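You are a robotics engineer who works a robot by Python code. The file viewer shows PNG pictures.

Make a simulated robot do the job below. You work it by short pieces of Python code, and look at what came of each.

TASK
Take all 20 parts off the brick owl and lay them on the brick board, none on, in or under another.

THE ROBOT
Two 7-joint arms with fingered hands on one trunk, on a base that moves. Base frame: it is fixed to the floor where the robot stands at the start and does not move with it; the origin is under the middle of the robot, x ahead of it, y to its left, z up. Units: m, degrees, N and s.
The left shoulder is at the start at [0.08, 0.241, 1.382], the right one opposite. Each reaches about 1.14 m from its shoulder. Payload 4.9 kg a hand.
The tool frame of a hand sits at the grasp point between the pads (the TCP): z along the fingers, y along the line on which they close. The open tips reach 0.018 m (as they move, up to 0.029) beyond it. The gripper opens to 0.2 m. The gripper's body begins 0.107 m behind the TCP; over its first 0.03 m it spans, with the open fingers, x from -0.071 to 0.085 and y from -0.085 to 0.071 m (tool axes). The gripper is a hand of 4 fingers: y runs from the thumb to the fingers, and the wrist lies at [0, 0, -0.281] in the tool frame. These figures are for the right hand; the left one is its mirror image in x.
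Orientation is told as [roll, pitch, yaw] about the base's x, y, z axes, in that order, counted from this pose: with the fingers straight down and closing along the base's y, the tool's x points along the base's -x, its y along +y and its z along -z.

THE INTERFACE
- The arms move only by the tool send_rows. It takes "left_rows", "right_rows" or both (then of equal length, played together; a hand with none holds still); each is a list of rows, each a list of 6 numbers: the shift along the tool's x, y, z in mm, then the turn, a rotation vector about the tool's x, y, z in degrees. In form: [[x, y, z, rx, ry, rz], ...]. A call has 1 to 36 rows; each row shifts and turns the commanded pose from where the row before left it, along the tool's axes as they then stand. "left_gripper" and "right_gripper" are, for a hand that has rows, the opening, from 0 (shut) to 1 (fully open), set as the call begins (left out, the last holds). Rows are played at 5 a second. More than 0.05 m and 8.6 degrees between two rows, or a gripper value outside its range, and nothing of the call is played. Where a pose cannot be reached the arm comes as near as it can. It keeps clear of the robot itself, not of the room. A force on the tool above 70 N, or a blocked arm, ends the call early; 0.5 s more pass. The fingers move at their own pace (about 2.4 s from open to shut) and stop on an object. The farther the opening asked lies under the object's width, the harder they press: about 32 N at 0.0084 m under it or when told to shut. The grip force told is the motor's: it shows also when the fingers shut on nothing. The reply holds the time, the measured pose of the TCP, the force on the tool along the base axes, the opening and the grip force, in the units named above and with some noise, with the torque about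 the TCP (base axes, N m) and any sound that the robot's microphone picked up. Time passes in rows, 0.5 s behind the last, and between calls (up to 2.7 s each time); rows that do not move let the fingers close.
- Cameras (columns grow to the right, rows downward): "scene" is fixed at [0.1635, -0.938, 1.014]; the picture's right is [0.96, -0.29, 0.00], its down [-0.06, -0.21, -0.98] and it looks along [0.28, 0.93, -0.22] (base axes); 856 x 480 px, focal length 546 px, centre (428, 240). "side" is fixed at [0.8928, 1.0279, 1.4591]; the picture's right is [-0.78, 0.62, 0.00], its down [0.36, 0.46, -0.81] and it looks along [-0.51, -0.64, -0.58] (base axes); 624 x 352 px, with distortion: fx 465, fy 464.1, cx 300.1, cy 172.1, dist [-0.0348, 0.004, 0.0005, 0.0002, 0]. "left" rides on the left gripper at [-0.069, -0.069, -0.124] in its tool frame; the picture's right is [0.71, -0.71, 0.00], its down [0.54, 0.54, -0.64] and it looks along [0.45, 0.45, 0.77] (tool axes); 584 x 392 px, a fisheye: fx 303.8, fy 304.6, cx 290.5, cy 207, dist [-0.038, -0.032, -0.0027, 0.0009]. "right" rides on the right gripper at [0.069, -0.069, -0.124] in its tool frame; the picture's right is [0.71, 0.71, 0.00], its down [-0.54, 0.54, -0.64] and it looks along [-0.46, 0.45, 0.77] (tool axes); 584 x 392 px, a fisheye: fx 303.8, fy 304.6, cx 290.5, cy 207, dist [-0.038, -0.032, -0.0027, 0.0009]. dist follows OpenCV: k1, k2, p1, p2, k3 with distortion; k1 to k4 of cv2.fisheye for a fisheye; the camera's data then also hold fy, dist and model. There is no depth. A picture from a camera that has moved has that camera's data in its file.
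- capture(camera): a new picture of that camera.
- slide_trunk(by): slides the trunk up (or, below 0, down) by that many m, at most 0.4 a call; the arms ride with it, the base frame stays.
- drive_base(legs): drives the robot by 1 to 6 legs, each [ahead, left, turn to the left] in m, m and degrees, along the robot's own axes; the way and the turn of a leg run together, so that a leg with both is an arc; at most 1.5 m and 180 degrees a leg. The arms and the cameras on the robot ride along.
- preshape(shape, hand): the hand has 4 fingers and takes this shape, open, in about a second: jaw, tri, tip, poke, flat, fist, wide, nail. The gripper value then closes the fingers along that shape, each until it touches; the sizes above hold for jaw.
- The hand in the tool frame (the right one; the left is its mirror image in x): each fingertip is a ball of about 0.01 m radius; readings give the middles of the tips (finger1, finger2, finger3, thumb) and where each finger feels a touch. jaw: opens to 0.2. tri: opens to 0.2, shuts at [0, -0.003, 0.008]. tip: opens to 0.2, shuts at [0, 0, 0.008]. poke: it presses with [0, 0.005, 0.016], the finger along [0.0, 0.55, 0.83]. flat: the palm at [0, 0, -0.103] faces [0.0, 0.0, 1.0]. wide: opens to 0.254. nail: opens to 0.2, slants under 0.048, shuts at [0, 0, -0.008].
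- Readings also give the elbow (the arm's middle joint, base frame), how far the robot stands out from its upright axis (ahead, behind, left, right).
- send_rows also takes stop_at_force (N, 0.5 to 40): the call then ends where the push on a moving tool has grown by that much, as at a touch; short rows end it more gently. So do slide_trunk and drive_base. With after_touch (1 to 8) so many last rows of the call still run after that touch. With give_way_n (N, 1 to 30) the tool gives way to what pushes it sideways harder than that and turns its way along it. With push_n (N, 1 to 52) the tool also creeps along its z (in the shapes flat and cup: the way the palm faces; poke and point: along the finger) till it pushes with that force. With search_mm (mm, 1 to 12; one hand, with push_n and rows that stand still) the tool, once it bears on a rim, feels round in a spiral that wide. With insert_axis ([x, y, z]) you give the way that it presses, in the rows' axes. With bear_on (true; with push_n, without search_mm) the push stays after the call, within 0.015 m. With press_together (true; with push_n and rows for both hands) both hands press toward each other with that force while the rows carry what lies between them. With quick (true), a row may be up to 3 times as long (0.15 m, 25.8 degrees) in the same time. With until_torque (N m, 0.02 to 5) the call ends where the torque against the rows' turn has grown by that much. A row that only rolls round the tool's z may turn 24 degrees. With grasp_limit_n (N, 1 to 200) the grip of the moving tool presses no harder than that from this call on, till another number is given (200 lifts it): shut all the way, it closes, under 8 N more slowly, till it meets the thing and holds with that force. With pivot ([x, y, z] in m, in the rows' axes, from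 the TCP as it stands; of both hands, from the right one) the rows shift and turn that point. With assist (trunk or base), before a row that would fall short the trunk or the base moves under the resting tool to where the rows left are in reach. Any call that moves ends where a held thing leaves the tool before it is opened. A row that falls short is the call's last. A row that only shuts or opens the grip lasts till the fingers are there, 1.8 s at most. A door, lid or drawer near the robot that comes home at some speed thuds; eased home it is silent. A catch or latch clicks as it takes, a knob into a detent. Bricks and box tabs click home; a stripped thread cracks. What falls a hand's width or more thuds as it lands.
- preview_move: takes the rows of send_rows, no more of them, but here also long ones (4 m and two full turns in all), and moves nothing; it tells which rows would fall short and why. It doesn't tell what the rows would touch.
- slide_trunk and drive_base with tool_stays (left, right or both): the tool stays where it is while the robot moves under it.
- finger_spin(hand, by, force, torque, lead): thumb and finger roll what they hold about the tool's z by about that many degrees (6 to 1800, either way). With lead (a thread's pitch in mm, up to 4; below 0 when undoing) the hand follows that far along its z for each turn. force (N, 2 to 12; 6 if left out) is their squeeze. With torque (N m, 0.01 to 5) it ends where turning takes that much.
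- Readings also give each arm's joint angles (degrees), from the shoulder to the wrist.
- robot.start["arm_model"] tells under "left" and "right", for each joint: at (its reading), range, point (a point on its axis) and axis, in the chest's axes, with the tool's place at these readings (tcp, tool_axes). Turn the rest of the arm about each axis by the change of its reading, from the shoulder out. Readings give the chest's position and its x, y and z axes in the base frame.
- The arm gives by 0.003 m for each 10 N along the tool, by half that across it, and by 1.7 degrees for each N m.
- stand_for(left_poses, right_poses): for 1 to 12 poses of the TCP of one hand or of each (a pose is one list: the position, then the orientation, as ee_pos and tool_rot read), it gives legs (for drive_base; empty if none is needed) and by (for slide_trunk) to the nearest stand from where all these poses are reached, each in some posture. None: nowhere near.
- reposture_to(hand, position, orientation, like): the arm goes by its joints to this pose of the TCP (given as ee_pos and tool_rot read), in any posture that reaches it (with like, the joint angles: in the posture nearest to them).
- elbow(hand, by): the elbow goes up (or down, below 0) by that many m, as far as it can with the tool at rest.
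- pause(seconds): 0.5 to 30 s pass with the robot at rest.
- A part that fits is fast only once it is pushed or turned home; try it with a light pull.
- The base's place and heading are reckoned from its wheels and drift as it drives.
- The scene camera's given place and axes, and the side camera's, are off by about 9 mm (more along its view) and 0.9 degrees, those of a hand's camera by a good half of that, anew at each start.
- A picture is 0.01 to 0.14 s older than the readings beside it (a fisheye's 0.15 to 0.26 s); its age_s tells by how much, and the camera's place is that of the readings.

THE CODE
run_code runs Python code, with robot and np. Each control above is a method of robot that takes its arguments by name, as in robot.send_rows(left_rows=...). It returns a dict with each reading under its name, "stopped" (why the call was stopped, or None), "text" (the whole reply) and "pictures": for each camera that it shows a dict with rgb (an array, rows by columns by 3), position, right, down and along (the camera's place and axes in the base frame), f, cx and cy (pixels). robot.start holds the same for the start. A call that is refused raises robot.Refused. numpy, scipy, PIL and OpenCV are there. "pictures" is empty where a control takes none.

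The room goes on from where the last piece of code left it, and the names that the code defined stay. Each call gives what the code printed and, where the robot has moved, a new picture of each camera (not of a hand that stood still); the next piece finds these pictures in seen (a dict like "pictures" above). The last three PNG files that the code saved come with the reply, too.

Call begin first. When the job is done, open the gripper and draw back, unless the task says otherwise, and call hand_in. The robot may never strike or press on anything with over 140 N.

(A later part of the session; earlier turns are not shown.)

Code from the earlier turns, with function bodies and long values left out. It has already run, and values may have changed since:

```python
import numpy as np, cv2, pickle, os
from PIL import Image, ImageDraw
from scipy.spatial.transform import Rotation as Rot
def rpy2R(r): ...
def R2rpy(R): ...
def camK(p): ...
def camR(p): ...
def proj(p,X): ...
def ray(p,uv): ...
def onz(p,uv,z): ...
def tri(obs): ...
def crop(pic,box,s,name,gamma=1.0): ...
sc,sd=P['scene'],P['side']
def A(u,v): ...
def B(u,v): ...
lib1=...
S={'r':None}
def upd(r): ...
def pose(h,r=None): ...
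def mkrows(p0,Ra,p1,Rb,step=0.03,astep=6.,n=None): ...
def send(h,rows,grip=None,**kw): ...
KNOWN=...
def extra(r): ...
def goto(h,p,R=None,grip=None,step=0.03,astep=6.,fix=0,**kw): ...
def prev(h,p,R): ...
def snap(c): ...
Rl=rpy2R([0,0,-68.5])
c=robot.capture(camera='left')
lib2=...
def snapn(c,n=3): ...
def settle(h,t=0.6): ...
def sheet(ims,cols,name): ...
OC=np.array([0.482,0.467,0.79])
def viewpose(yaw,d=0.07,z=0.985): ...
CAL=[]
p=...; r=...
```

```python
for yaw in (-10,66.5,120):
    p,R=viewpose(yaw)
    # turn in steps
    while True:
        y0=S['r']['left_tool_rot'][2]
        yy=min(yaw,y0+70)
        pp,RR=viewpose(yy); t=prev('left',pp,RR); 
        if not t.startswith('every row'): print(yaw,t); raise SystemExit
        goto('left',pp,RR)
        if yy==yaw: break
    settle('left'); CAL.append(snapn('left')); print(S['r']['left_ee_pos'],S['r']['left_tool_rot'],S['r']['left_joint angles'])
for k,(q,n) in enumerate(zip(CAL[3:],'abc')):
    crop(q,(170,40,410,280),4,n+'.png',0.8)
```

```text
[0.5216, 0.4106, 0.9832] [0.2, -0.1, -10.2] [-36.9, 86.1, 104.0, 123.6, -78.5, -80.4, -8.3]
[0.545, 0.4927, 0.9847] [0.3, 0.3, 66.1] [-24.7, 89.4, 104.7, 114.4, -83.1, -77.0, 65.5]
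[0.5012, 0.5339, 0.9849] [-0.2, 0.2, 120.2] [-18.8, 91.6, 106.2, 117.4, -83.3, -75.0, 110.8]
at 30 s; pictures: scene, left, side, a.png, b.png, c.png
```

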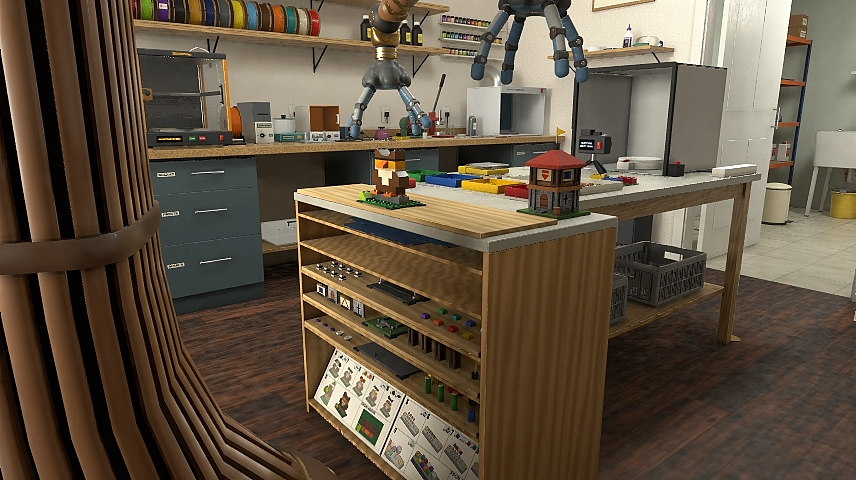

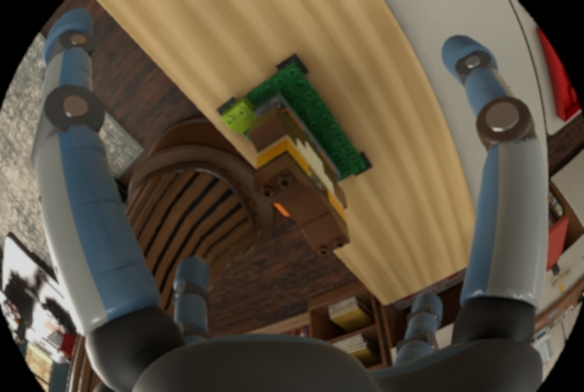

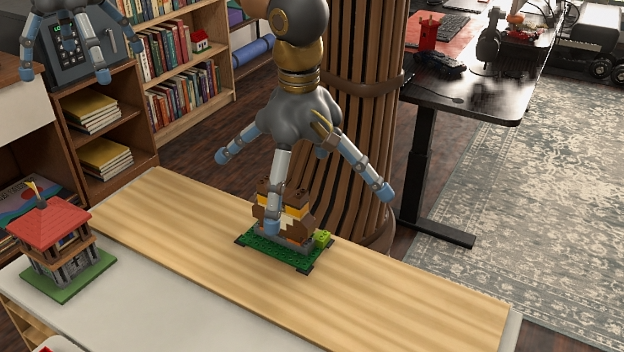

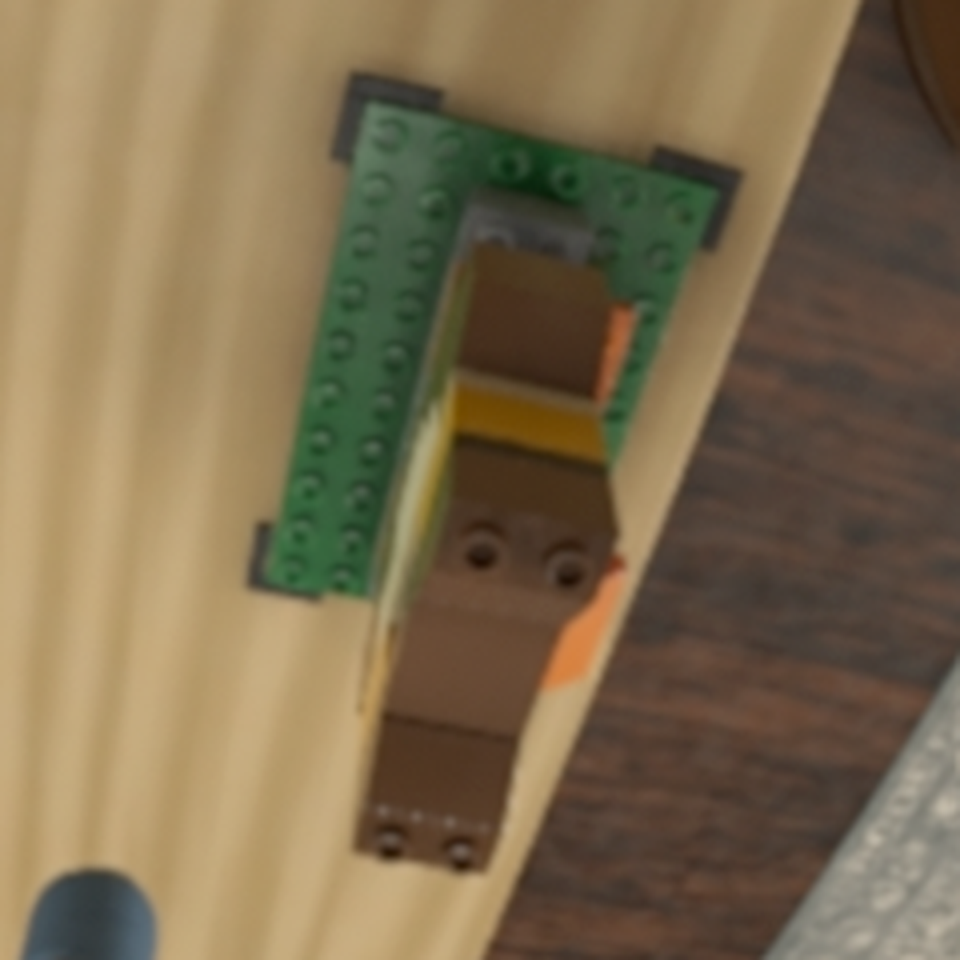

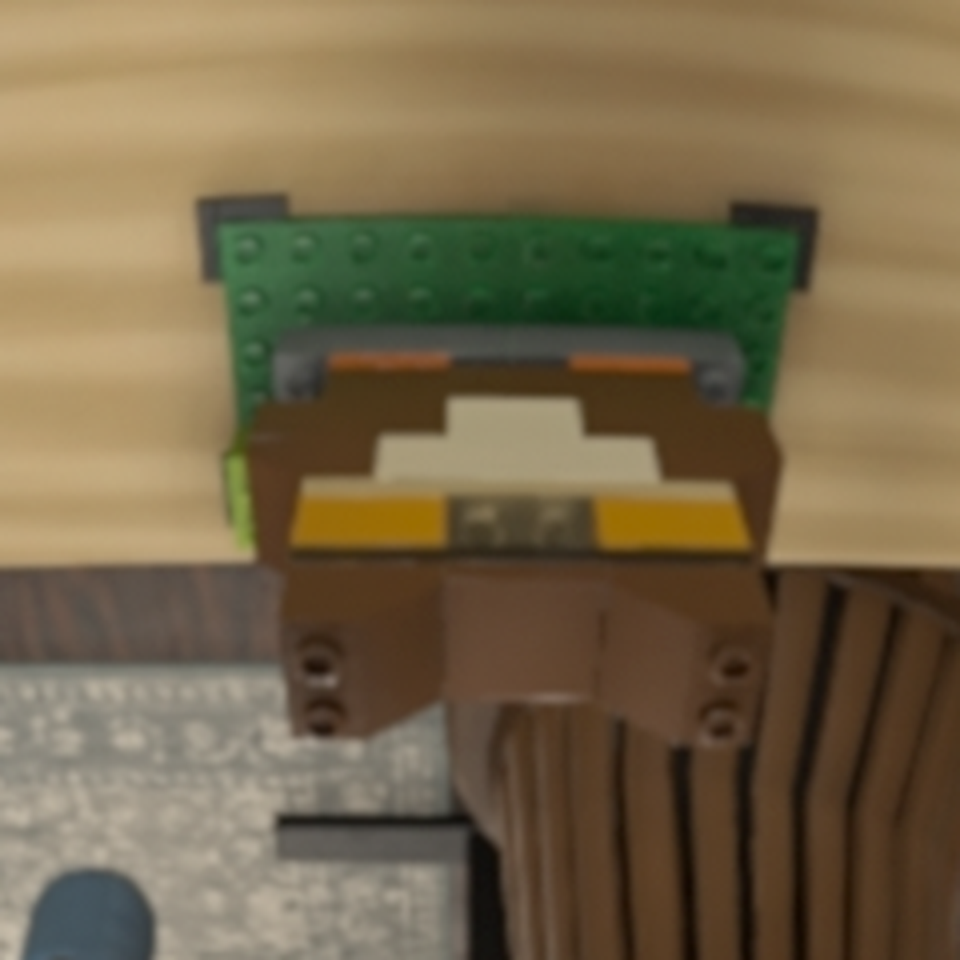

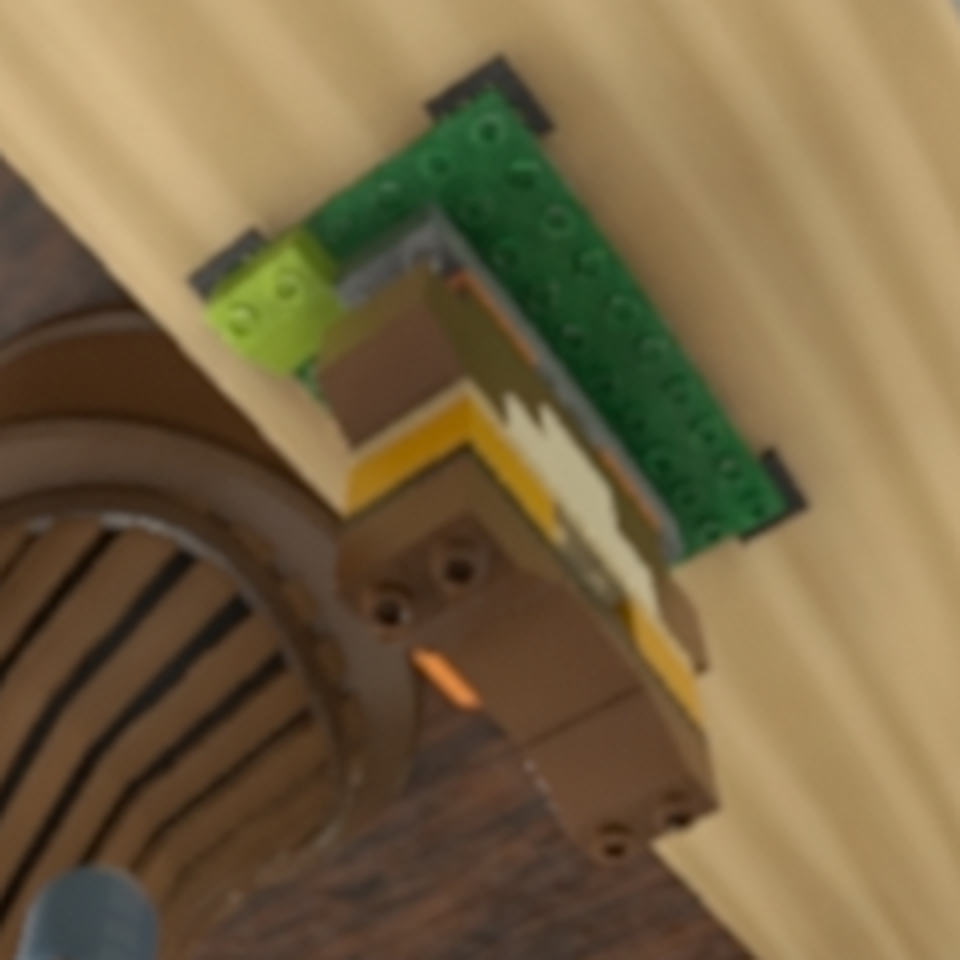

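```python
from scipy.optimize import least_squares
# point spec: (u in pitch, v in pitch, nH, nh, kind)
def G(u,v,a,b): return (u,v,a,b,'g')
def C(su,sv): return (3*su,5*sv,0,0,'c')
def E(u,v): return (u,v,6,3,'e')
obs=[
[(G(-3,-5,0,0),385,125),(G(3,-5,0,0),160,355),(C(-1,-1),387,95),(C(1,-1),134,355),(C(-1,1),779,490),(G(-1,-3,5,2),355,494),(G(-1,-3,4,2),362,448),(E(-.5,-2.5),347,622),(E(.5,-2.5),292,668),(E(-.5,2.5),620,828),(E(.5,2.5),565,860),(G(-2,-1,1,1),513,353),(G(-2,3,1,1),664,497)],
[(G(-3,-5,0,0),216,294),(C(-1,-1),193,268),(C(-1,1),799,286),(G(-1,-1,2,1),434,475),(G(-1,1,2,1),562,476),(G(-1,-2,3,1),364,514),(G(-1,2,3,1),631,519),(G(-1,-3,4,1),289,561),(G(-1,3,4,1),706,567),(G(-1,-3,5,2),279,630),(G(-1,3,5,2),720,638),(E(-.5,-2.5),307,745),(E(.5,-2.5),309,801),(E(-.5,2.5),701,747),(E(.5,2.5),688,803)],
[(C(-1,-1),184,451),(C(-1,1),661,128),(C(1,1),843,415),(G(-3,-5,0,0),208,457),(G(3,5,0,0),820,412),(G(-1,3,5,2),679,523),(G(-1,-3,5,2),325,724),(E(-.5,2.5),683,653),(E(.5,2.5),722,704),(E(-.5,-2.5),358,822),(E(.5,-2.5),405,858),(G(-1,1,2,1),538,442),(G(-1,2,3,1),597,450)],
[(G(3,-5,0,0),367,102),(G(-3,-5,0,0),718,186),(G(3,5,0,0),264,582),(C(1,-1),351,72),(C(-1,-1),741,172),(C(1,1),248,588),(E(.5,-2.5),482,553),(E(-.5,-2.5),568,573),(E(.5,2.5),391,845),(E(-.5,2.5),461,856),(G(1,-3,5,2),453,432)],
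[(G(3,5,0,0),220,225),(G(3,-5,0,0),798,233),(C(1,1),197,199),(C(1,-1),818,210),(G(1,1,2,1),448,399),(G(1,-1,2,1),581,400),(G(1,2,3,1),379,437),(G(1,-2,3,1),654,439),(G(1,3,5,2),292,546),(G(1,-3,5,2),752,550),(E(.5,2.5),318,665),(E(-.5,2.5),323,720),(E(.5,-2.5),733,667),(E(-.5,-2.5),721,726)],
[(G(3,5,0,0),494,88),(G(3,-5,0,0),787,508),(C(1,1),501,56),(C(1,-1),807,508),(C(-1,1),190,280),(G(1,3,5,2),470,441),(G(-1,3,5,2),346,514),(E(.5,2.5),459,569),(E(-.5,2.5),389,611),(E(.5,-2.5),678,817),(E(-.5,-2.5),615,849)]]
def corr(p,m):
    q=dict(p); Rc=camR(p); q['position']=p['position']+Rc.T@m[:3]
    Rn=Rot.from_rotvec(m[3:6]).as_matrix()@Rc; q['right'],q['down'],q['along']=Rn; return q
def mp(s,x):
    pp,H,h,c,cz,ez=x[4:10]; u,v,a,b,k=s
    X=np.array([u*pp,v*pp,a*H+b*h])
    if k=='c': X+=[np.sign(u)*c,np.sign(v)*c,cz]
    if k=='e': X[2]+=ez
    return x[:3]+Rot.from_euler('z',x[3]).apply(X)
def res(x,fixp=None):
    o=[]
    for p,ob in zip(CAL,obs):
        q=corr(p,x[10:16])
        X=np.array([mp(s,x) for s,_,_ in ob]); uv=np.array([[170+a/4-.5,40+b/4-.5] for _,a,b in ob])
        o+=list((proj(q,X)-uv).ravel())
    o+=list(x[10:13]/0.005*0.5)+list(x[13:16]/0.01*0.5)
    if fixp: o+=[(x[4]-fixp)*1e5]
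    return np.array(o)
x0=np.r_[0.482,0.467,0.793,np.radians(21.5),0.016,0.0192,0.0064,0.006,0,0.001,np.zeros(6)]
for fp in (None,0.016):
    s=least_squares(res,x0,loss='soft_l1',x_scale=0.001,kwargs=dict(fixp=fp)); x=s.x
    print(x[:3],np.degrees(x[3]),x[4:10]*1000,x[10:13]*1000,np.degrees(x[13:16]),'rms',np.sqrt(np.mean(res(x)**2)))
    J=s.jac; print(' sd',np.sqrt(np.diag(np.linalg.inv(J.T@J)))*0.6*1000)
for p in CAL: print(p['tR'].T@(p['position']-p['tp']))
```

```text
[0.4921 0.4681 0.7782] 20.243219221055277 [16.2    20.4478  5.3512  6.0551 -2.4125  2.1111] [-6.739  -8.7784  6.5461] [ 0.3142 -0.3995 -0.4874] rms 0.6673069989641051
 sd [ 0.4714  0.1698 17.7389 12.8512  0.7619  1.0472  1.0192  0.3555  0.6712  0.8766  2.2075  8.2936  7.4053  2.9866  8.2634  9.7557]
[0.492  0.4681 0.782 ] 20.247180977028226 [16.     20.1918  5.2879  5.9803 -2.3825  2.0888] [-6.6664 -7.2756  7.9866] [ 0.3182 -0.4027 -0.4844] rms 0.6673007627541926
 sd [ 0.0965  0.1518  7.9404 12.853   0.006   0.393   0.9747  0.2096  0.6534  0.8615  2.1526  5.0863  6.0176  2.9757  8.2657  9.7567]
[-0.0709 -0.0681 -0.1242]
[-0.0683 -0.0684 -0.1245]
[-0.0696 -0.0693 -0.1224]
[-0.0694 -0.069  -0.1239]
[-0.0689 -0.0704 -0.1241]
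[-0.0692 -0.0693 -0.1245]
at 30 s; pictures: none, as the robot has not moved
```

```python
for i in range(6):
    r=settle('left',0.5); q=snap('left'); print(r['left_ee_pos'],r['left_tool_rot'],q['position'],r['left_mean force'])
W0=np.array([0.492,0.4681,0.0]); WY=20.245
RW=Rot.from_euler('z',WY,degrees=True).as_matrix()
def w2b(u,v,z): return W0+RW@np.array([u,v,z])
def b2w(X): return (np.asarray(X)-W0)@RW
Rl=rpy2R([0,0,WY-90])
goto('left',w2b(0,0.05,1.02),rpy2R([0,0,50]))
goto('left',w2b(0,0.15,1.02),rpy2R([0,0,-20]))
r=goto('left',w2b(0.03,0.29,1.0),Rl,grip=0.1)
r=goto('left',w2b(0.03,0.29,0.86),Rl)
print(r['text'])
```

```text
[0.5013, 0.5338, 0.9849] [-0.2, 0.2, 120.1] [0.5258 0.6287 1.1094] [-0.03, 0.24, 0.07]
[0.5012, 0.5338, 0.9849] [-0.2, 0.2, 120.1] [0.5258 0.6287 1.1094] [0.13, 0.02, -0.29]
[0.5013, 0.5338, 0.9849] [-0.2, 0.2, 120.1] [0.5258 0.6287 1.1094] [0.28, -0.03, 0.1]
[0.5013, 0.5338, 0.9849] [-0.2, 0.2, 120.1] [0.5258 0.6287 1.1094] [-0.1, -0.2, -0.36]
[0.5013, 0.5338, 0.9849] [-0.2, 0.2, 120.1] [0.5258 0.6287 1.1094] [-0.03, -0.24, -0.15]
[0.5013, 0.5338, 0.9849] [-0.2, 0.2, 120.1] [0.5258 0.6287 1.1094] [-0.04, 0.11, -0.05]
time_s: 42.9
left_ee_pos: [0.4221, 0.7492, 0.8583]
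left_tool_rot: [0.1, 0.2, -69.6]
left_contact_force: [0.6, 0.4, 0.8]
left_wrist_torque: [0.03, 0.02, 0.01]
left_grip_width: 0.0197
left_grasp_force: 0.1
left_shape: tip
left_fingertips: [[-0.1458, -0.0003, -0.0131], [0.0006, 0.0206, 0.0076], [0.1461, -0.0006, -0.013], [-0.0001, -0.0195, 0.0086]]
left_joint angles: [9.6, 72.5, 103.4, 92.8, -71.0, -78.0, -86.1]
left_elbow: [0.4924, 0.3505, 1.2389]
right_ee_pos: [0.6758, 0.0524, 1.1028]
right_tool_rot: [-0.1, 0.2, 0.0]
right_contact_force: [-0.1, 0.3, 1.5]
right_wrist_torque: [-0.06, -0.04, -0.02]
right_grip_width: 0.1997
right_grasp_force: 0.1
right_shape: jaw
right_fingertips: [[0.1089, -0.0005, 0.0079], [0.0007, 0.1093, 0.0077], [-0.109, 0.0, 0.0081], [-0.0014, -0.1101, 0.0078]]
right_joint angles: [17.6, 90.2, -89.6, 92.1, 90.0, -90.3, -15.5]
right_elbow: [0.5196, -0.3394, 1.3838]
left joints allow a turn about the tool's z of: [120.0, -260.0]
trunk travel left (down, up): [-0.4, 0.44]
robot x, y, heading: [0.0017, 0.0004, 0.3]
stands out: [0.796, 0.3, 0.903, 0.403]
chest position: [0.007, 0.0028, 1.3823]
chest axes: [[1.0, 0.0, -0.0051], [0.0, 1.0, -0.0017], [0.0051, 0.0017, 1.0]]
at 43 s; pictures: scene, left, side
```

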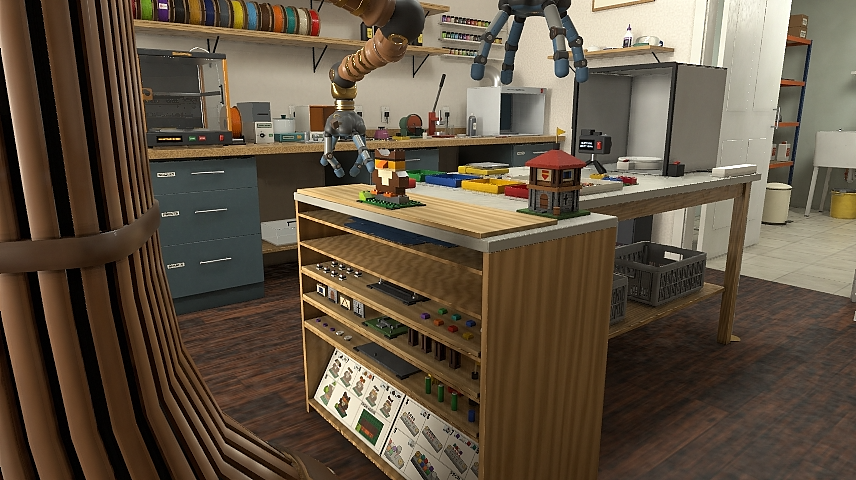

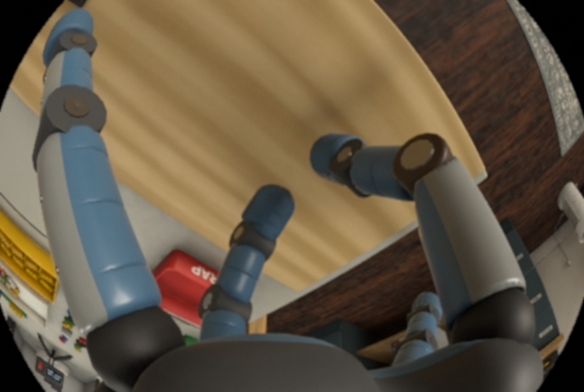

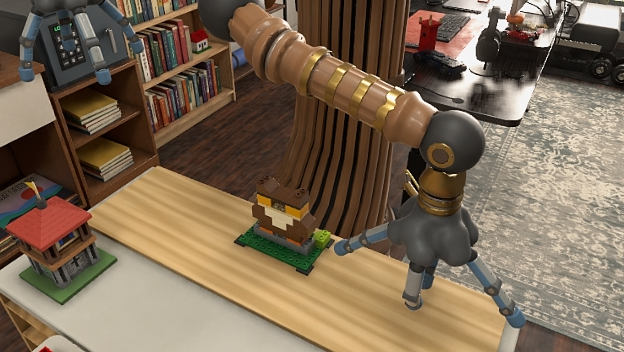

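```python
s40,c40=np.sin(np.radians(40)),np.cos(np.radians(40)); q2=np.sqrt(.5)
MC={'left':np.array([[q2,-q2,0],[c40*q2,c40*q2,-s40],[s40*q2,s40*q2,c40]]),'right':np.array([[q2,q2,0],[-c40*q2,c40*q2,-s40],[-s40*q2,s40*q2,c40]])}
MO={'left':np.array([-0.0693,-0.0693,-0.124]),'right':np.array([0.0693,-0.0693,-0.124])}
def campose(h,p=None):
    p=p or snap(h); R=camR(p).T@MC[h]; U,_,Vt=np.linalg.svd(R); R=U@Vt
    return p['position']-R@MO[h],R
for p,yaw in zip(CAL,(-68.5,-113.5,-150,-10,66.5,120)):
    cp,cR=campose('left',p); print((cp-viewpose(yaw)[0])*1000,R2rpy(cR),(p['tp']-viewpose(yaw)[0])*1000,R2rpy(p['tR']))
print(campose('left')[0],pose('left')[0],w2b(0.03,0.29,0.86))
r=send('left',[[0,0,10,0,0,0]]*3); print(campose('left')[0],pose('left')[0])
r=send('left',[[0,0,1.5,0,0,0]]*36,stop_at_force=2.5); print(r['text']); print(campose('left')[0])
r=settle('left'); print(r['left_ee_pos'],r['left_mean force'],campose('left')[0])
```

```text
[ 0.8891 -0.431   0.5083] [  0.1128   0.3058 -68.5077] [-0.5876  0.3942  0.2   ] [  0.1   0.2 -68.6]
[ 0.9538 -0.5714 -1.0812] [   0.0008   -0.4011 -113.1508] [-0.1708 -0.8449 -1.5   ] [   0.    -0.3 -113.1]
[ 0.751  -1.4839  0.2739] [   0.2274    0.0809 -150.279 ] [ 0.9148 -1.0173  1.7   ] [   0.2    0.  -150.1]
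[-0.4205  1.1836 -1.8799] [  0.179   -0.0803 -10.2165] [-0.5504  0.9406 -1.8   ] [  0.2  -0.1 -10.2]
[-0.8442 -0.6888 -0.5461] [ 0.1453  0.1466 66.1562] [-2.1292  0.0449 -0.3   ] [ 0.3  0.3 66.1]
[ 0.7556 -0.8136  0.4693] [ -0.1199   0.1764 120.0741] [ 1.0827 -0.7148 -0.1   ] [ -0.2   0.2 120.2]
[0.4216 0.7496 0.8576] [0.4221 0.7492 0.8583] [0.4198 0.7506 0.86  ]
[0.421  0.75   0.8292] [0.4194 0.7483 0.8281]
  STOPPED: stopped in row 15 (left hand): the force on the tool changed by as much as was asked; the commanded pose now lies on the row's line, as far along as the tool got
  EXTRA: ["stopped in row 15 (left hand): the force on the tool changed by as much as was asked; the commanded pose now lies on the row's line, as far along as the tool got"]
time_s: 48.0
left_ee_pos: [0.4201, 0.7494, 0.811]
left_tool_rot: [0.0, 0.1, -69.6]
left_contact_force: [0.4, -0.7, 0.6]
left_wrist_torque: [-0.03, 0.03, 0.03]
left_grip_width: 0.0198
left_grasp_force: 0.0
left_shape: tip
left_fingertips: [[-0.1458, -0.0003, -0.0131], [0.0006, 0.0206, 0.0076], [0.1461, -0.0006, -0.013], [0.0005, -0.0191, 0.0079]]
left_touch: [-, [-0.0009, 0.0187, 0.0187], -, [-0.0017, -0.0204, 0.0185]]
left_joint angles: [10.6, 69.9, 106.0, 89.2, -69.0, -74.6, -85.1]
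left_elbow: [0.4821, 0.3573, 1.2195]
right_ee_pos: [0.6757, 0.0524, 1.1028]
right_tool_rot: [-0.1, 0.2, 0.0]
right_contact_force: [-0.5, 0.2, 0.2]
right_wrist_torque: [0.02, 0.0, 0.01]
right_grip_width: 0.1997
right_grasp_force: 0.0
right_shape: jaw
right_fingertips: [[0.1089, -0.0005, 0.0079], [0.0007, 0.1093, 0.0077], [-0.109, 0.0, 0.0081], [-0.0014, -0.1101, 0.0078]]
right_joint angles: [17.6, 90.1, -89.7, 92.0, 90.0, -90.3, -15.5]
right_elbow: [0.5196, -0.3394, 1.3838]
left joints allow a turn about the tool's z of: [120.0, -260.0]
trunk travel left (down, up): [-0.4, 0.44]
robot x, y, heading: [0.0017, 0.0004, 0.3]
stands out: [0.796, 0.3, 0.903, 0.403]
chest position: [0.0069, 0.0026, 1.3826]
chest axes: [[1.0, 0.0, -0.005], [0.0, 1.0, -0.0016], [0.005, 0.0016, 1.0]]
stopped in row 15 (left hand): the force on the tool changed by as much as was asked; the commanded pose now lies on the row's line, as far along as the tool got
[0.4202 0.7496 0.8128]
[0.4201, 0.7496, 0.811] [-0.31, -0.22, 0.83] [0.4202 0.7498 0.8128]
at 49 s; pictures: scene, left, side
```

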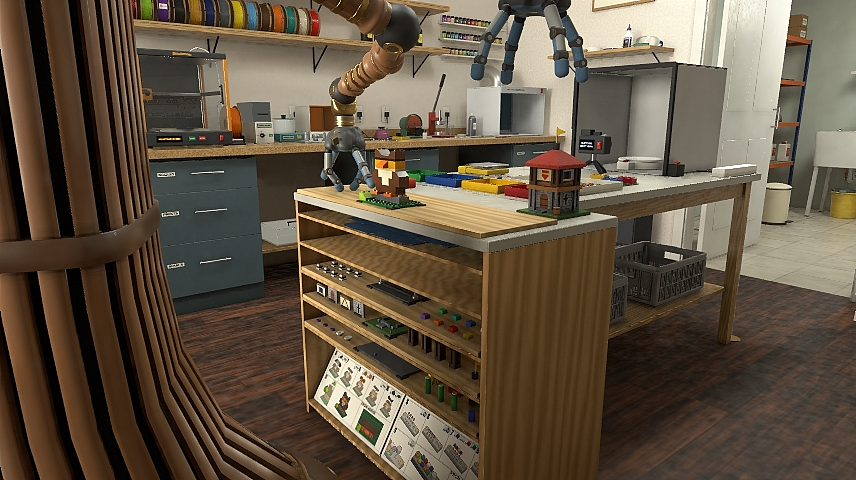

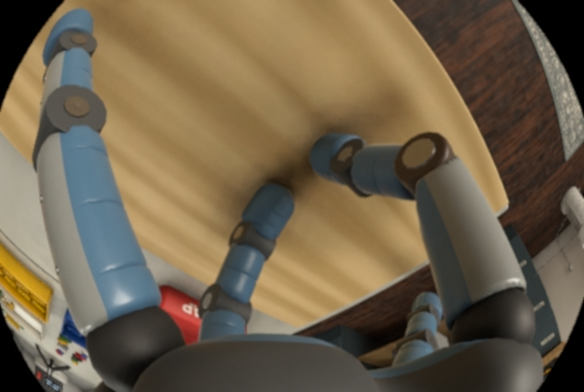

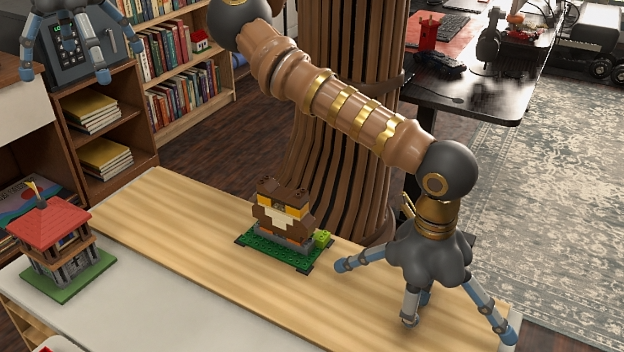

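```python
lib3=r'''
s40,c40=np.sin(np.radians(40)),np.cos(np.radians(40)); q2=np.sqrt(.5)
MC={'left':np.array([[q2,-q2,0],[c40*q2,c40*q2,-s40],[s40*q2,s40*q2,c40]]),'right':np.array([[q2,q2,0],[-c40*q2,c40*q2,-s40],[-s40*q2,s40*q2,c40]])}
MO={'left':np.array([-0.0693,-0.0693,-0.124]),'right':np.array([0.0693,-0.0693,-0.124])}
def campose(h,p=None):
    p=p or robot.capture(camera=h)['pictures'][h]; R=camR(p).T@MC[h]; U,_,Vt=np.linalg.svd(R); R=U@Vt
    return p['position']-R@MO[h],R
def goto(h,p,R=None,grip=None,step=0.03,astep=6.,fix=0,tol=0.0004,**kw):
    p0,Ra=campose(h); p=np.asarray(p,float)
    if R is None: R=Ra
    r=send(h,mkrows(p0,Ra,p,R,step,astep),grip,**kw)
    for i in range(fix):
        if r['stopped']: break
        p0,Ra=campose(h)
        if np.linalg.norm(p0-p)<tol and np.degrees(Rot.from_matrix(Ra.T@R).magnitude())<0.25: break
        r=send(h,mkrows(p0,Ra,p,R,step,astep)+[[0]*6])
    return r
def st(h,lab=''):
    r=S['r']; p,R=campose(h); F=np.array(r.get(h+'_mean force',r[h+'_contact_force']))@RW; T=np.array(r[h+'_wrist_torque'])@RW
    e=R2rpy(RW.T@R)
    print(f"{lab} t={r['time_s']} W={np.round(b2w(p)*1000,1)} rpy={np.round(e,1)} F={np.round(F,1)} T={np.round(T,2)} w={r[h+'_grip_width']*1000:.1f} g={r[h+'_grasp_force']} touch={r.get(h+'_touch')}")
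'''
open('lib3.py','w').write(lib3); exec(lib3)
goto('left',w2b(0.03,0.29,1.0),Rl,grip=0.012)
goto('left',w2b(0,0,1.0),Rl)
goto('left',w2b(0,0,0.962),Rl,fix=3); st('left')
r=send('left',[[0,0,1.0,0,0,0]]*36,stop_at_force=2.0); st('left')
r=settle('left'); st('left'); print(r['left_fingertips'],r['left_ee_pos'])
q=snapn('left'); crop(q,(170,40,410,280),4,'a.png',0.8)
```

```text
t=56.1 W=[  1.3   1.3 960.8] rpy=[  0.   -0.4 -89.9] F=[-0.7 -0.2 -0.7] T=[0.   0.01 0.02] w=0.0 g=32.0 touch=None
  STOPPED: stopped in row 25 (left hand): the force on the tool changed by as much as was asked; the commanded pose now lies on the row's line, as far along as the tool got
  EXTRA: ["stopped in row 25 (left hand): the force on the tool changed by as much as was asked; the commanded pose now lies on the row's line, as far along as the tool got"]
 t=61.7 W=[ -0.5  -1.  938.5] rpy=[ -0.   -0.3 -89.9] F=[ 0.4  1.  -0.2] T=[ 0.01  0.04 -0.03] w=0.0 g=32.7 touch=None
 t=62.3 W=[ -0.4  -0.9 938.5] rpy=[ -0.   -0.3 -89.9] F=[ 0.3 -0.1 -0. ] T=[0.02 0.02 0.04] w=0.0 g=32.2 touch=None
[[-0.1161, 0.0001, 0.006], [-0.0001, 0.0068, 0.0067], [0.1151, 0.0002, 0.0071], [0.0006, -0.0054, 0.0075]] [0.4915, 0.4681, 0.939]
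at 62 s; pictures: scene, left, side, a.png
```

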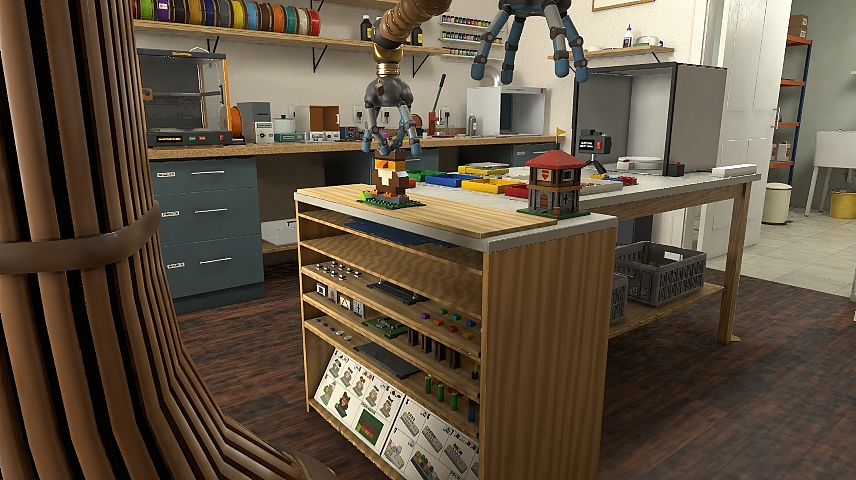

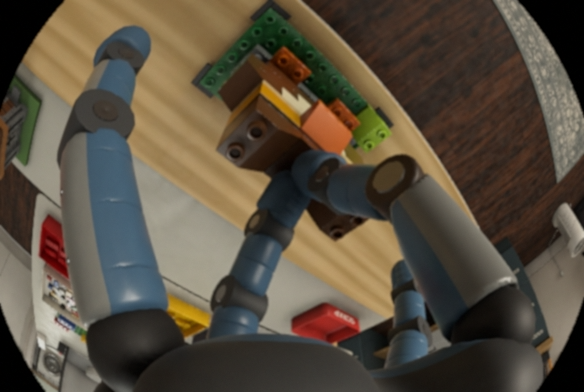

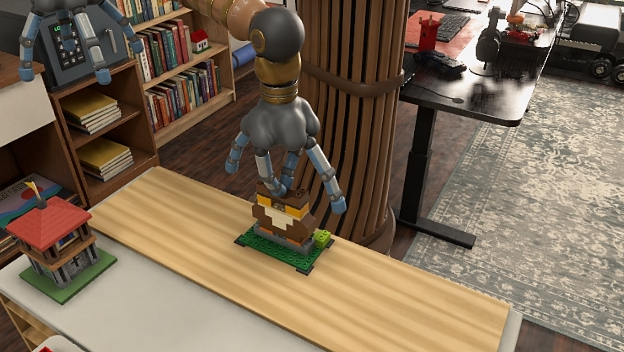

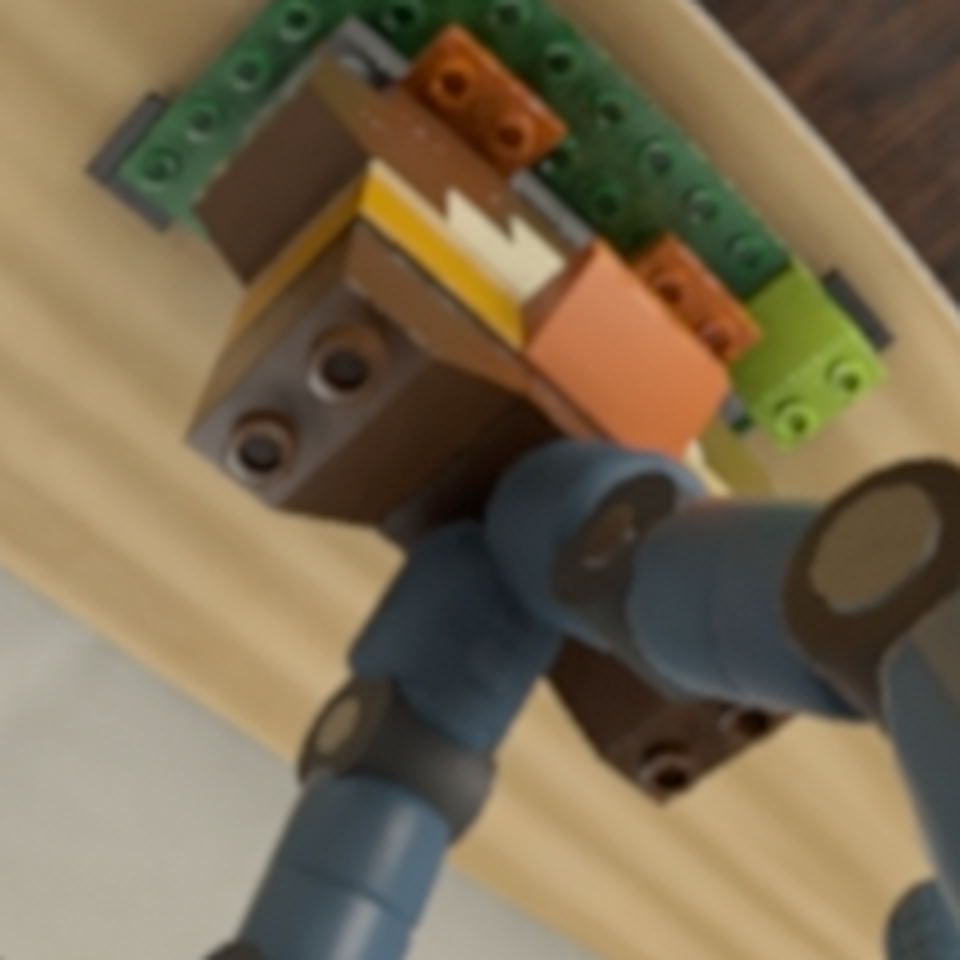

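```python
CAL.append(q)
obs.append([(C(1,-1),87,170),(G(3,-5,0,0),118,182),(C(-1,1),891,341),(G(-1,-3,5,2),361,209),(G(-1,-3,4,1),376,162),(E(-.5,-2.5),345,371),(E(.5,-2.5),259,454),(E(.5,2.5),668,775),(G(1,-3,6,3),186,440),(G(1,3,6,3),661,802),(G(-2,-1,1,1),567,130),(G(-2,3,1,1),760,335)])
goto('left',w2b(0,0,1.0),Rl,grip=0.3)
def res2(x,fixH):
    o=list(res(x,0.016))
    o+=[(x[2]+5*x[5]+4*x[6]-0.921)/0.0005]
    if fixH: o+=[(x[5]-0.0192)*1e5,(x[6]-0.0064)*1e5]
    return np.array(o)
for fh in (False,True):
    s=least_squares(res2,x0,loss='soft_l1',x_scale=0.001,args=(fh,)); x=s.x
    print(x[:3],np.degrees(x[3]),x[4:10]*1000,x[10:13]*1000,np.degrees(x[13:16]),'rms',np.sqrt(np.mean(res(x)**2)))
rr=res(x); k=0
for ob in obs:
    e=rr[k:k+2*len(ob)].reshape(-1,2); k+=2*len(ob); print(np.round(e.mean(0),2),np.round(e.std(0),2))
```

```text
[0.4919 0.468  0.8039] 20.378209401793693 [15.9986 21.0352  2.9809  6.0579 -3.1469  4.309 ] [-7.1502  8.8513 -8.0948] [-0.0837 -0.5035 -0.371 ] rms 0.7443943579638045
[0.4919 0.468  0.7994] 20.331375168927323 [15.9969 19.201   6.4002  5.9214 -4.2298  3.3373] [-7.0799  4.2672 -3.3703] [ 0.0612 -0.4876 -0.4096] rms 0.8259241228730724
[ 0.65 -0.2 ] [0.47 1.17]
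[-0.59 -0.41] [0.55 0.71]
[-0.09  0.02] [0.51 0.6 ]
[-0.2  -0.52] [0.29 0.88]
[-0.39  0.61] [0.4  0.54]
[ 1.   -0.33] [0.44 0.63]
[-0.09  0.71] [0.59 1.1 ]
at 63 s; pictures: scene, left, side
```

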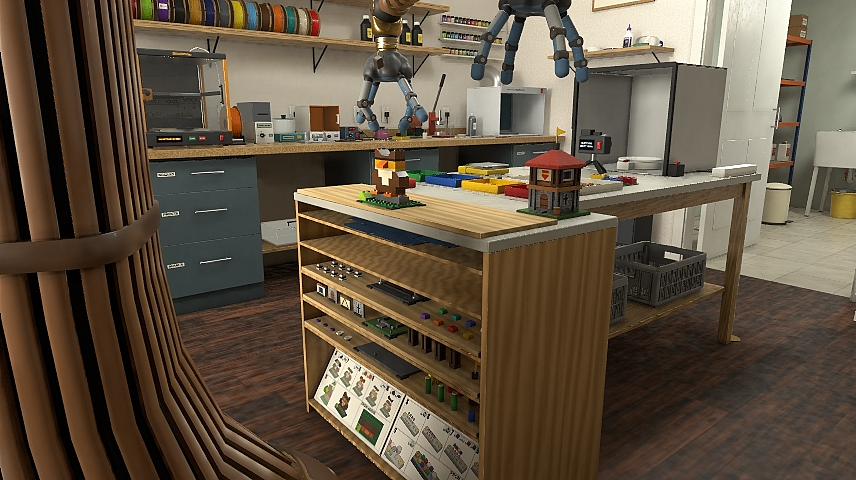

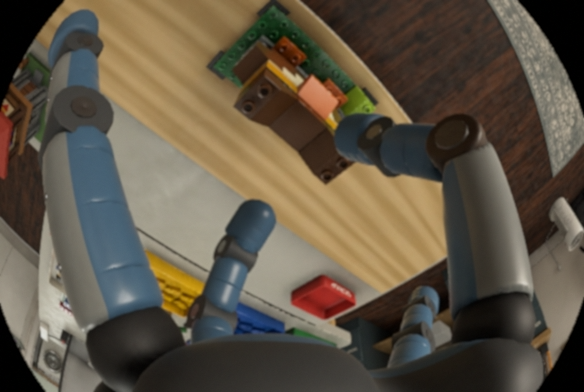

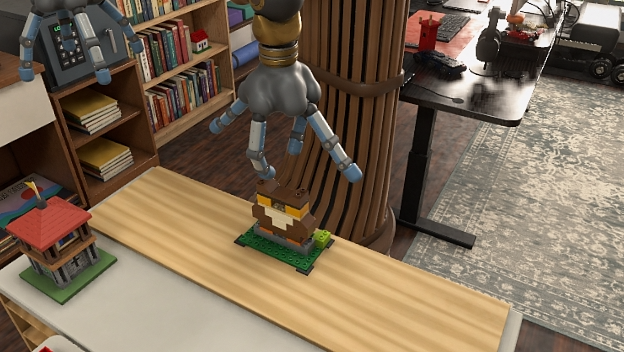

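```python
XF=x.copy(); W0=np.array([x[0],x[1],0.]); WY=np.degrees(x[3]); RW=Rot.from_euler('z',WY,degrees=True).as_matrix(); Rl=rpy2R([0,0,WY-90])
MNT={'left':x[10:16].copy(),'right':np.zeros(6)}
Z0=x[2]; H=0.0192; hh=0.0064; PP=0.016; ZB=0.7945
def Z(a,b): return Z0+a*H+b*hh
PARTS={ # name: (u0,u1,v0,v1 in pitch, z0,z1)
'earR':(-1,1,-3,-1,Z(5,3),Z(6,3)),'earL':(-1,1,1,3,Z(5,3),Z(6,3)),'tile':(-1,1,-1,1,Z(5,3),Z(5,4)),
'dark':(-1,1,-3,3,Z(5,2),Z(5,3)),'yelR':(-1,1,-3,-1,Z(4,2),Z(5,2)),'yelL':(-1,1,1,3,Z(4,2),Z(5,2)),'beak':(-2,0,-1,1,Z(4,2),Z(5,2)),
'tan':(-1,1,-3,3,Z(4,1),Z(4,2)),'wingR':(-1,1,-4,-2,Z(3,1),Z(4,1)),'wingL':(-1,1,2,4,Z(3,1),Z(4,1)),'cr4':(-1,1,-2,2,Z(3,1),Z(4,1)),
'br3R':(-1,1,-4,-1,Z(2,1),Z(3,1)),'br3L':(-1,1,1,4,Z(2,1),Z(3,1)),'cr2':(-1,1,-1,1,Z(2,1),Z(3,1)),'br6':(-1,1,-3,3,Z(1,1),Z(2,1)),
'footR':(-2,1,-3,-1,Z(1,0),Z(1,1)),'footL':(-2,1,1,3,Z(1,0),Z(1,1)),'greyR':(-1,1,-4,0,Z(0,0),Z(1,0)),'greyL':(-1,1,0,4,Z(0,0),Z(1,0)),'lime':(-3,-1,3,5,Z(0,0),Z(1,0))}
print(len(PARTS))
def cc(p): return corr(p,MNT[p['hand']]) if p.get('hand') in MNT else p
def view(p,center,half=70,s=6,boxes=(),gamma=0.8,pts=()):
    q=cc(p); c=proj(q,center)[0]; x0,y0=int(c[0]-half),int(c[1]-half)
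    im=crop(p,(x0,y0,x0+2*half,y0+2*half),s,None,gamma); d=ImageDraw.Draw(im)
    T=lambda X:[( (a+.5-x0)*s,(b+.5-y0)*s) for a,b in proj(q,X)]
    for b in boxes:
        u0,u1,v0,v1,z0,z1=PARTS[b] if isinstance(b,str) else b
        for zz in (z0,z1):
            d.line(T([w2b(u*PP,v*PP,zz) for u,v in ((u0,v0),(u1,v0),(u1,v1),(u0,v1),(u0,v0))]),fill=(0,255,255))
    for X in pts:
        a,b=T([X])[0]; d.ellipse((a-3,b-3,a+3,b+3),outline=(255,0,0))
    im.info['o']=(x0,y0,s); return im
goto('left',w2b(0,-0.038,0.975),Rl,grip=0.26)
goto('left',w2b(0,-0.038,Z(5,3)+0.010+0.008),Rl,step=0.01,fix=3); st('left')
q=snapn('left'); a=view(q,w2b(0,-0.03,0.92),80,5,['earR','yelR','tan'])
r=send('left',[[0]*6]*5,grip=0.0); st('left'); print(r['left_fingertips'])
q=snapn('left'); b=view(q,w2b(0,-0.03,0.92),80,5,[])
sheet([a,b],2,'a.png')
```

```text
20
 t=67.5 W=[  0.1 -38.8 932.4] rpy=[  0.4  -0.1 -89.9] F=[-0.2 -0.8  0.6] T=[-0.01 -0.03  0.03] w=51.4 g=0.1 touch=None
 t=70.0 W=[  0.3 -38.4 932.3] rpy=[  0.4  -0.1 -89.9] F=[-0.   0.2  0.1] T=[-0.03  0.01  0.01] w=27.8 g=31.7 touch=[None, [0.0002, 0.0161, 0.007], None, [0.0, -0.0159, 0.0066]]
[[-0.1179, -0.0003, 0.0057], [0.0003, 0.0227, 0.0074], [0.1173, 0.0, 0.0061], [-0.0003, -0.023, 0.007]]
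at 70 s; pictures: scene, left, side, a.png
```

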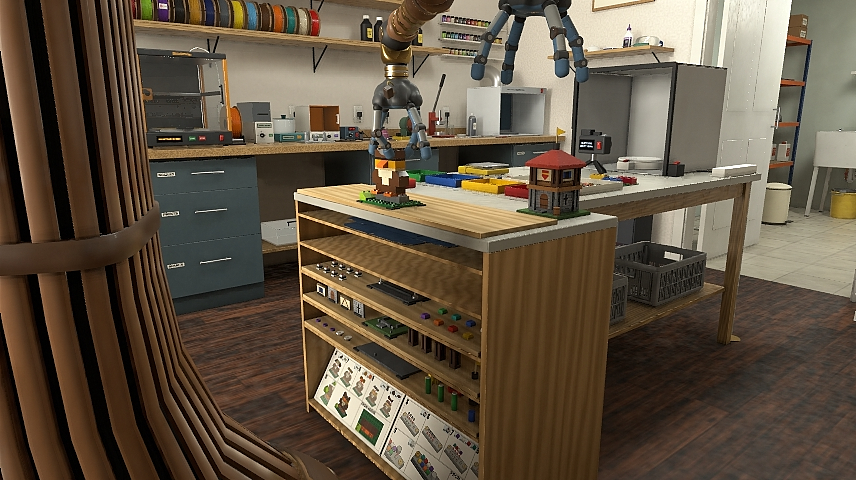

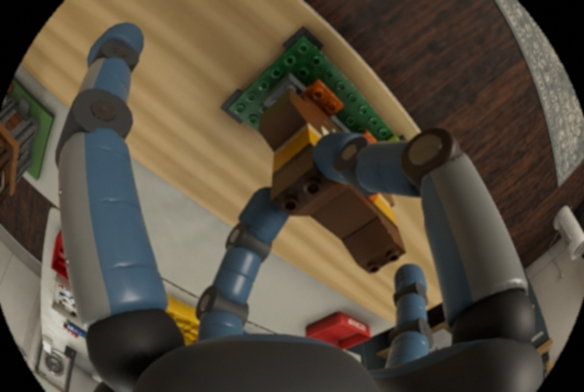

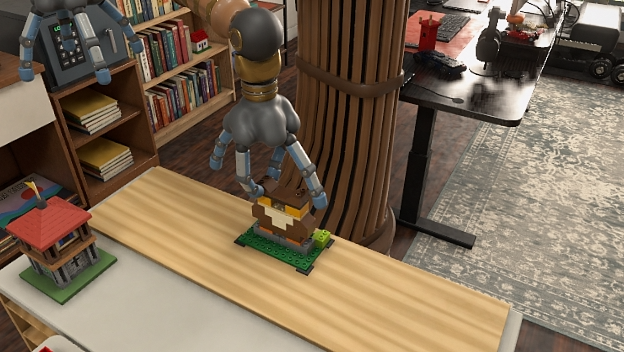

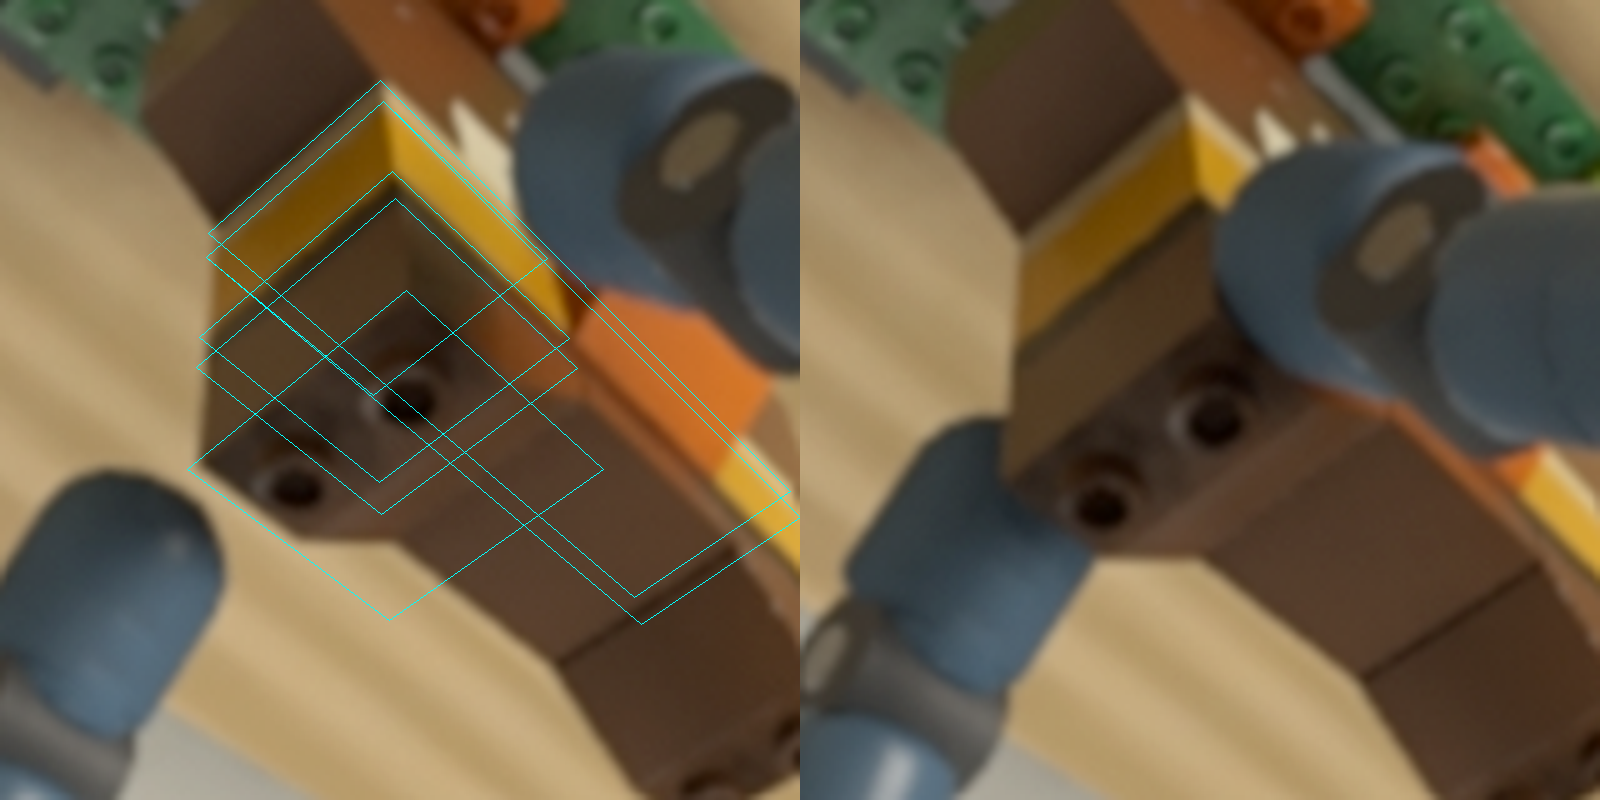

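```python
print(a.info,b.info)
b=view(q,w2b(0,-0.03,0.92),80,5,['earR','yelR','tan'])
r=settle('left'); st('left'); print(b2w(r['left_ee_pos']))
q=snapn('left'); c=view(q,w2b(0,-0.03,0.92),80,5,['earR','yelR','tan']); print(c.info,q['age_s'])
sheet([b,c],2,'a.png')
```

```text
{'o': (231, 105, 5)} {'o': (230, 104, 5)}
 t=70.6 W=[  0.3 -38.4 932.3] rpy=[  0.4  -0.1 -89.9] F=[-0.   0.5 -0.2] T=[ 0.03 -0.    0.04] w=27.8 g=32.0 touch=[None, [-0.001, 0.0164, 0.008], None, [0.0003, -0.0155, 0.0073]]
[-0.0003 -0.0391  0.9321]
{'o': (230, 104, 5)} 0.233
at 71 s; pictures: scene, side, a.png
```

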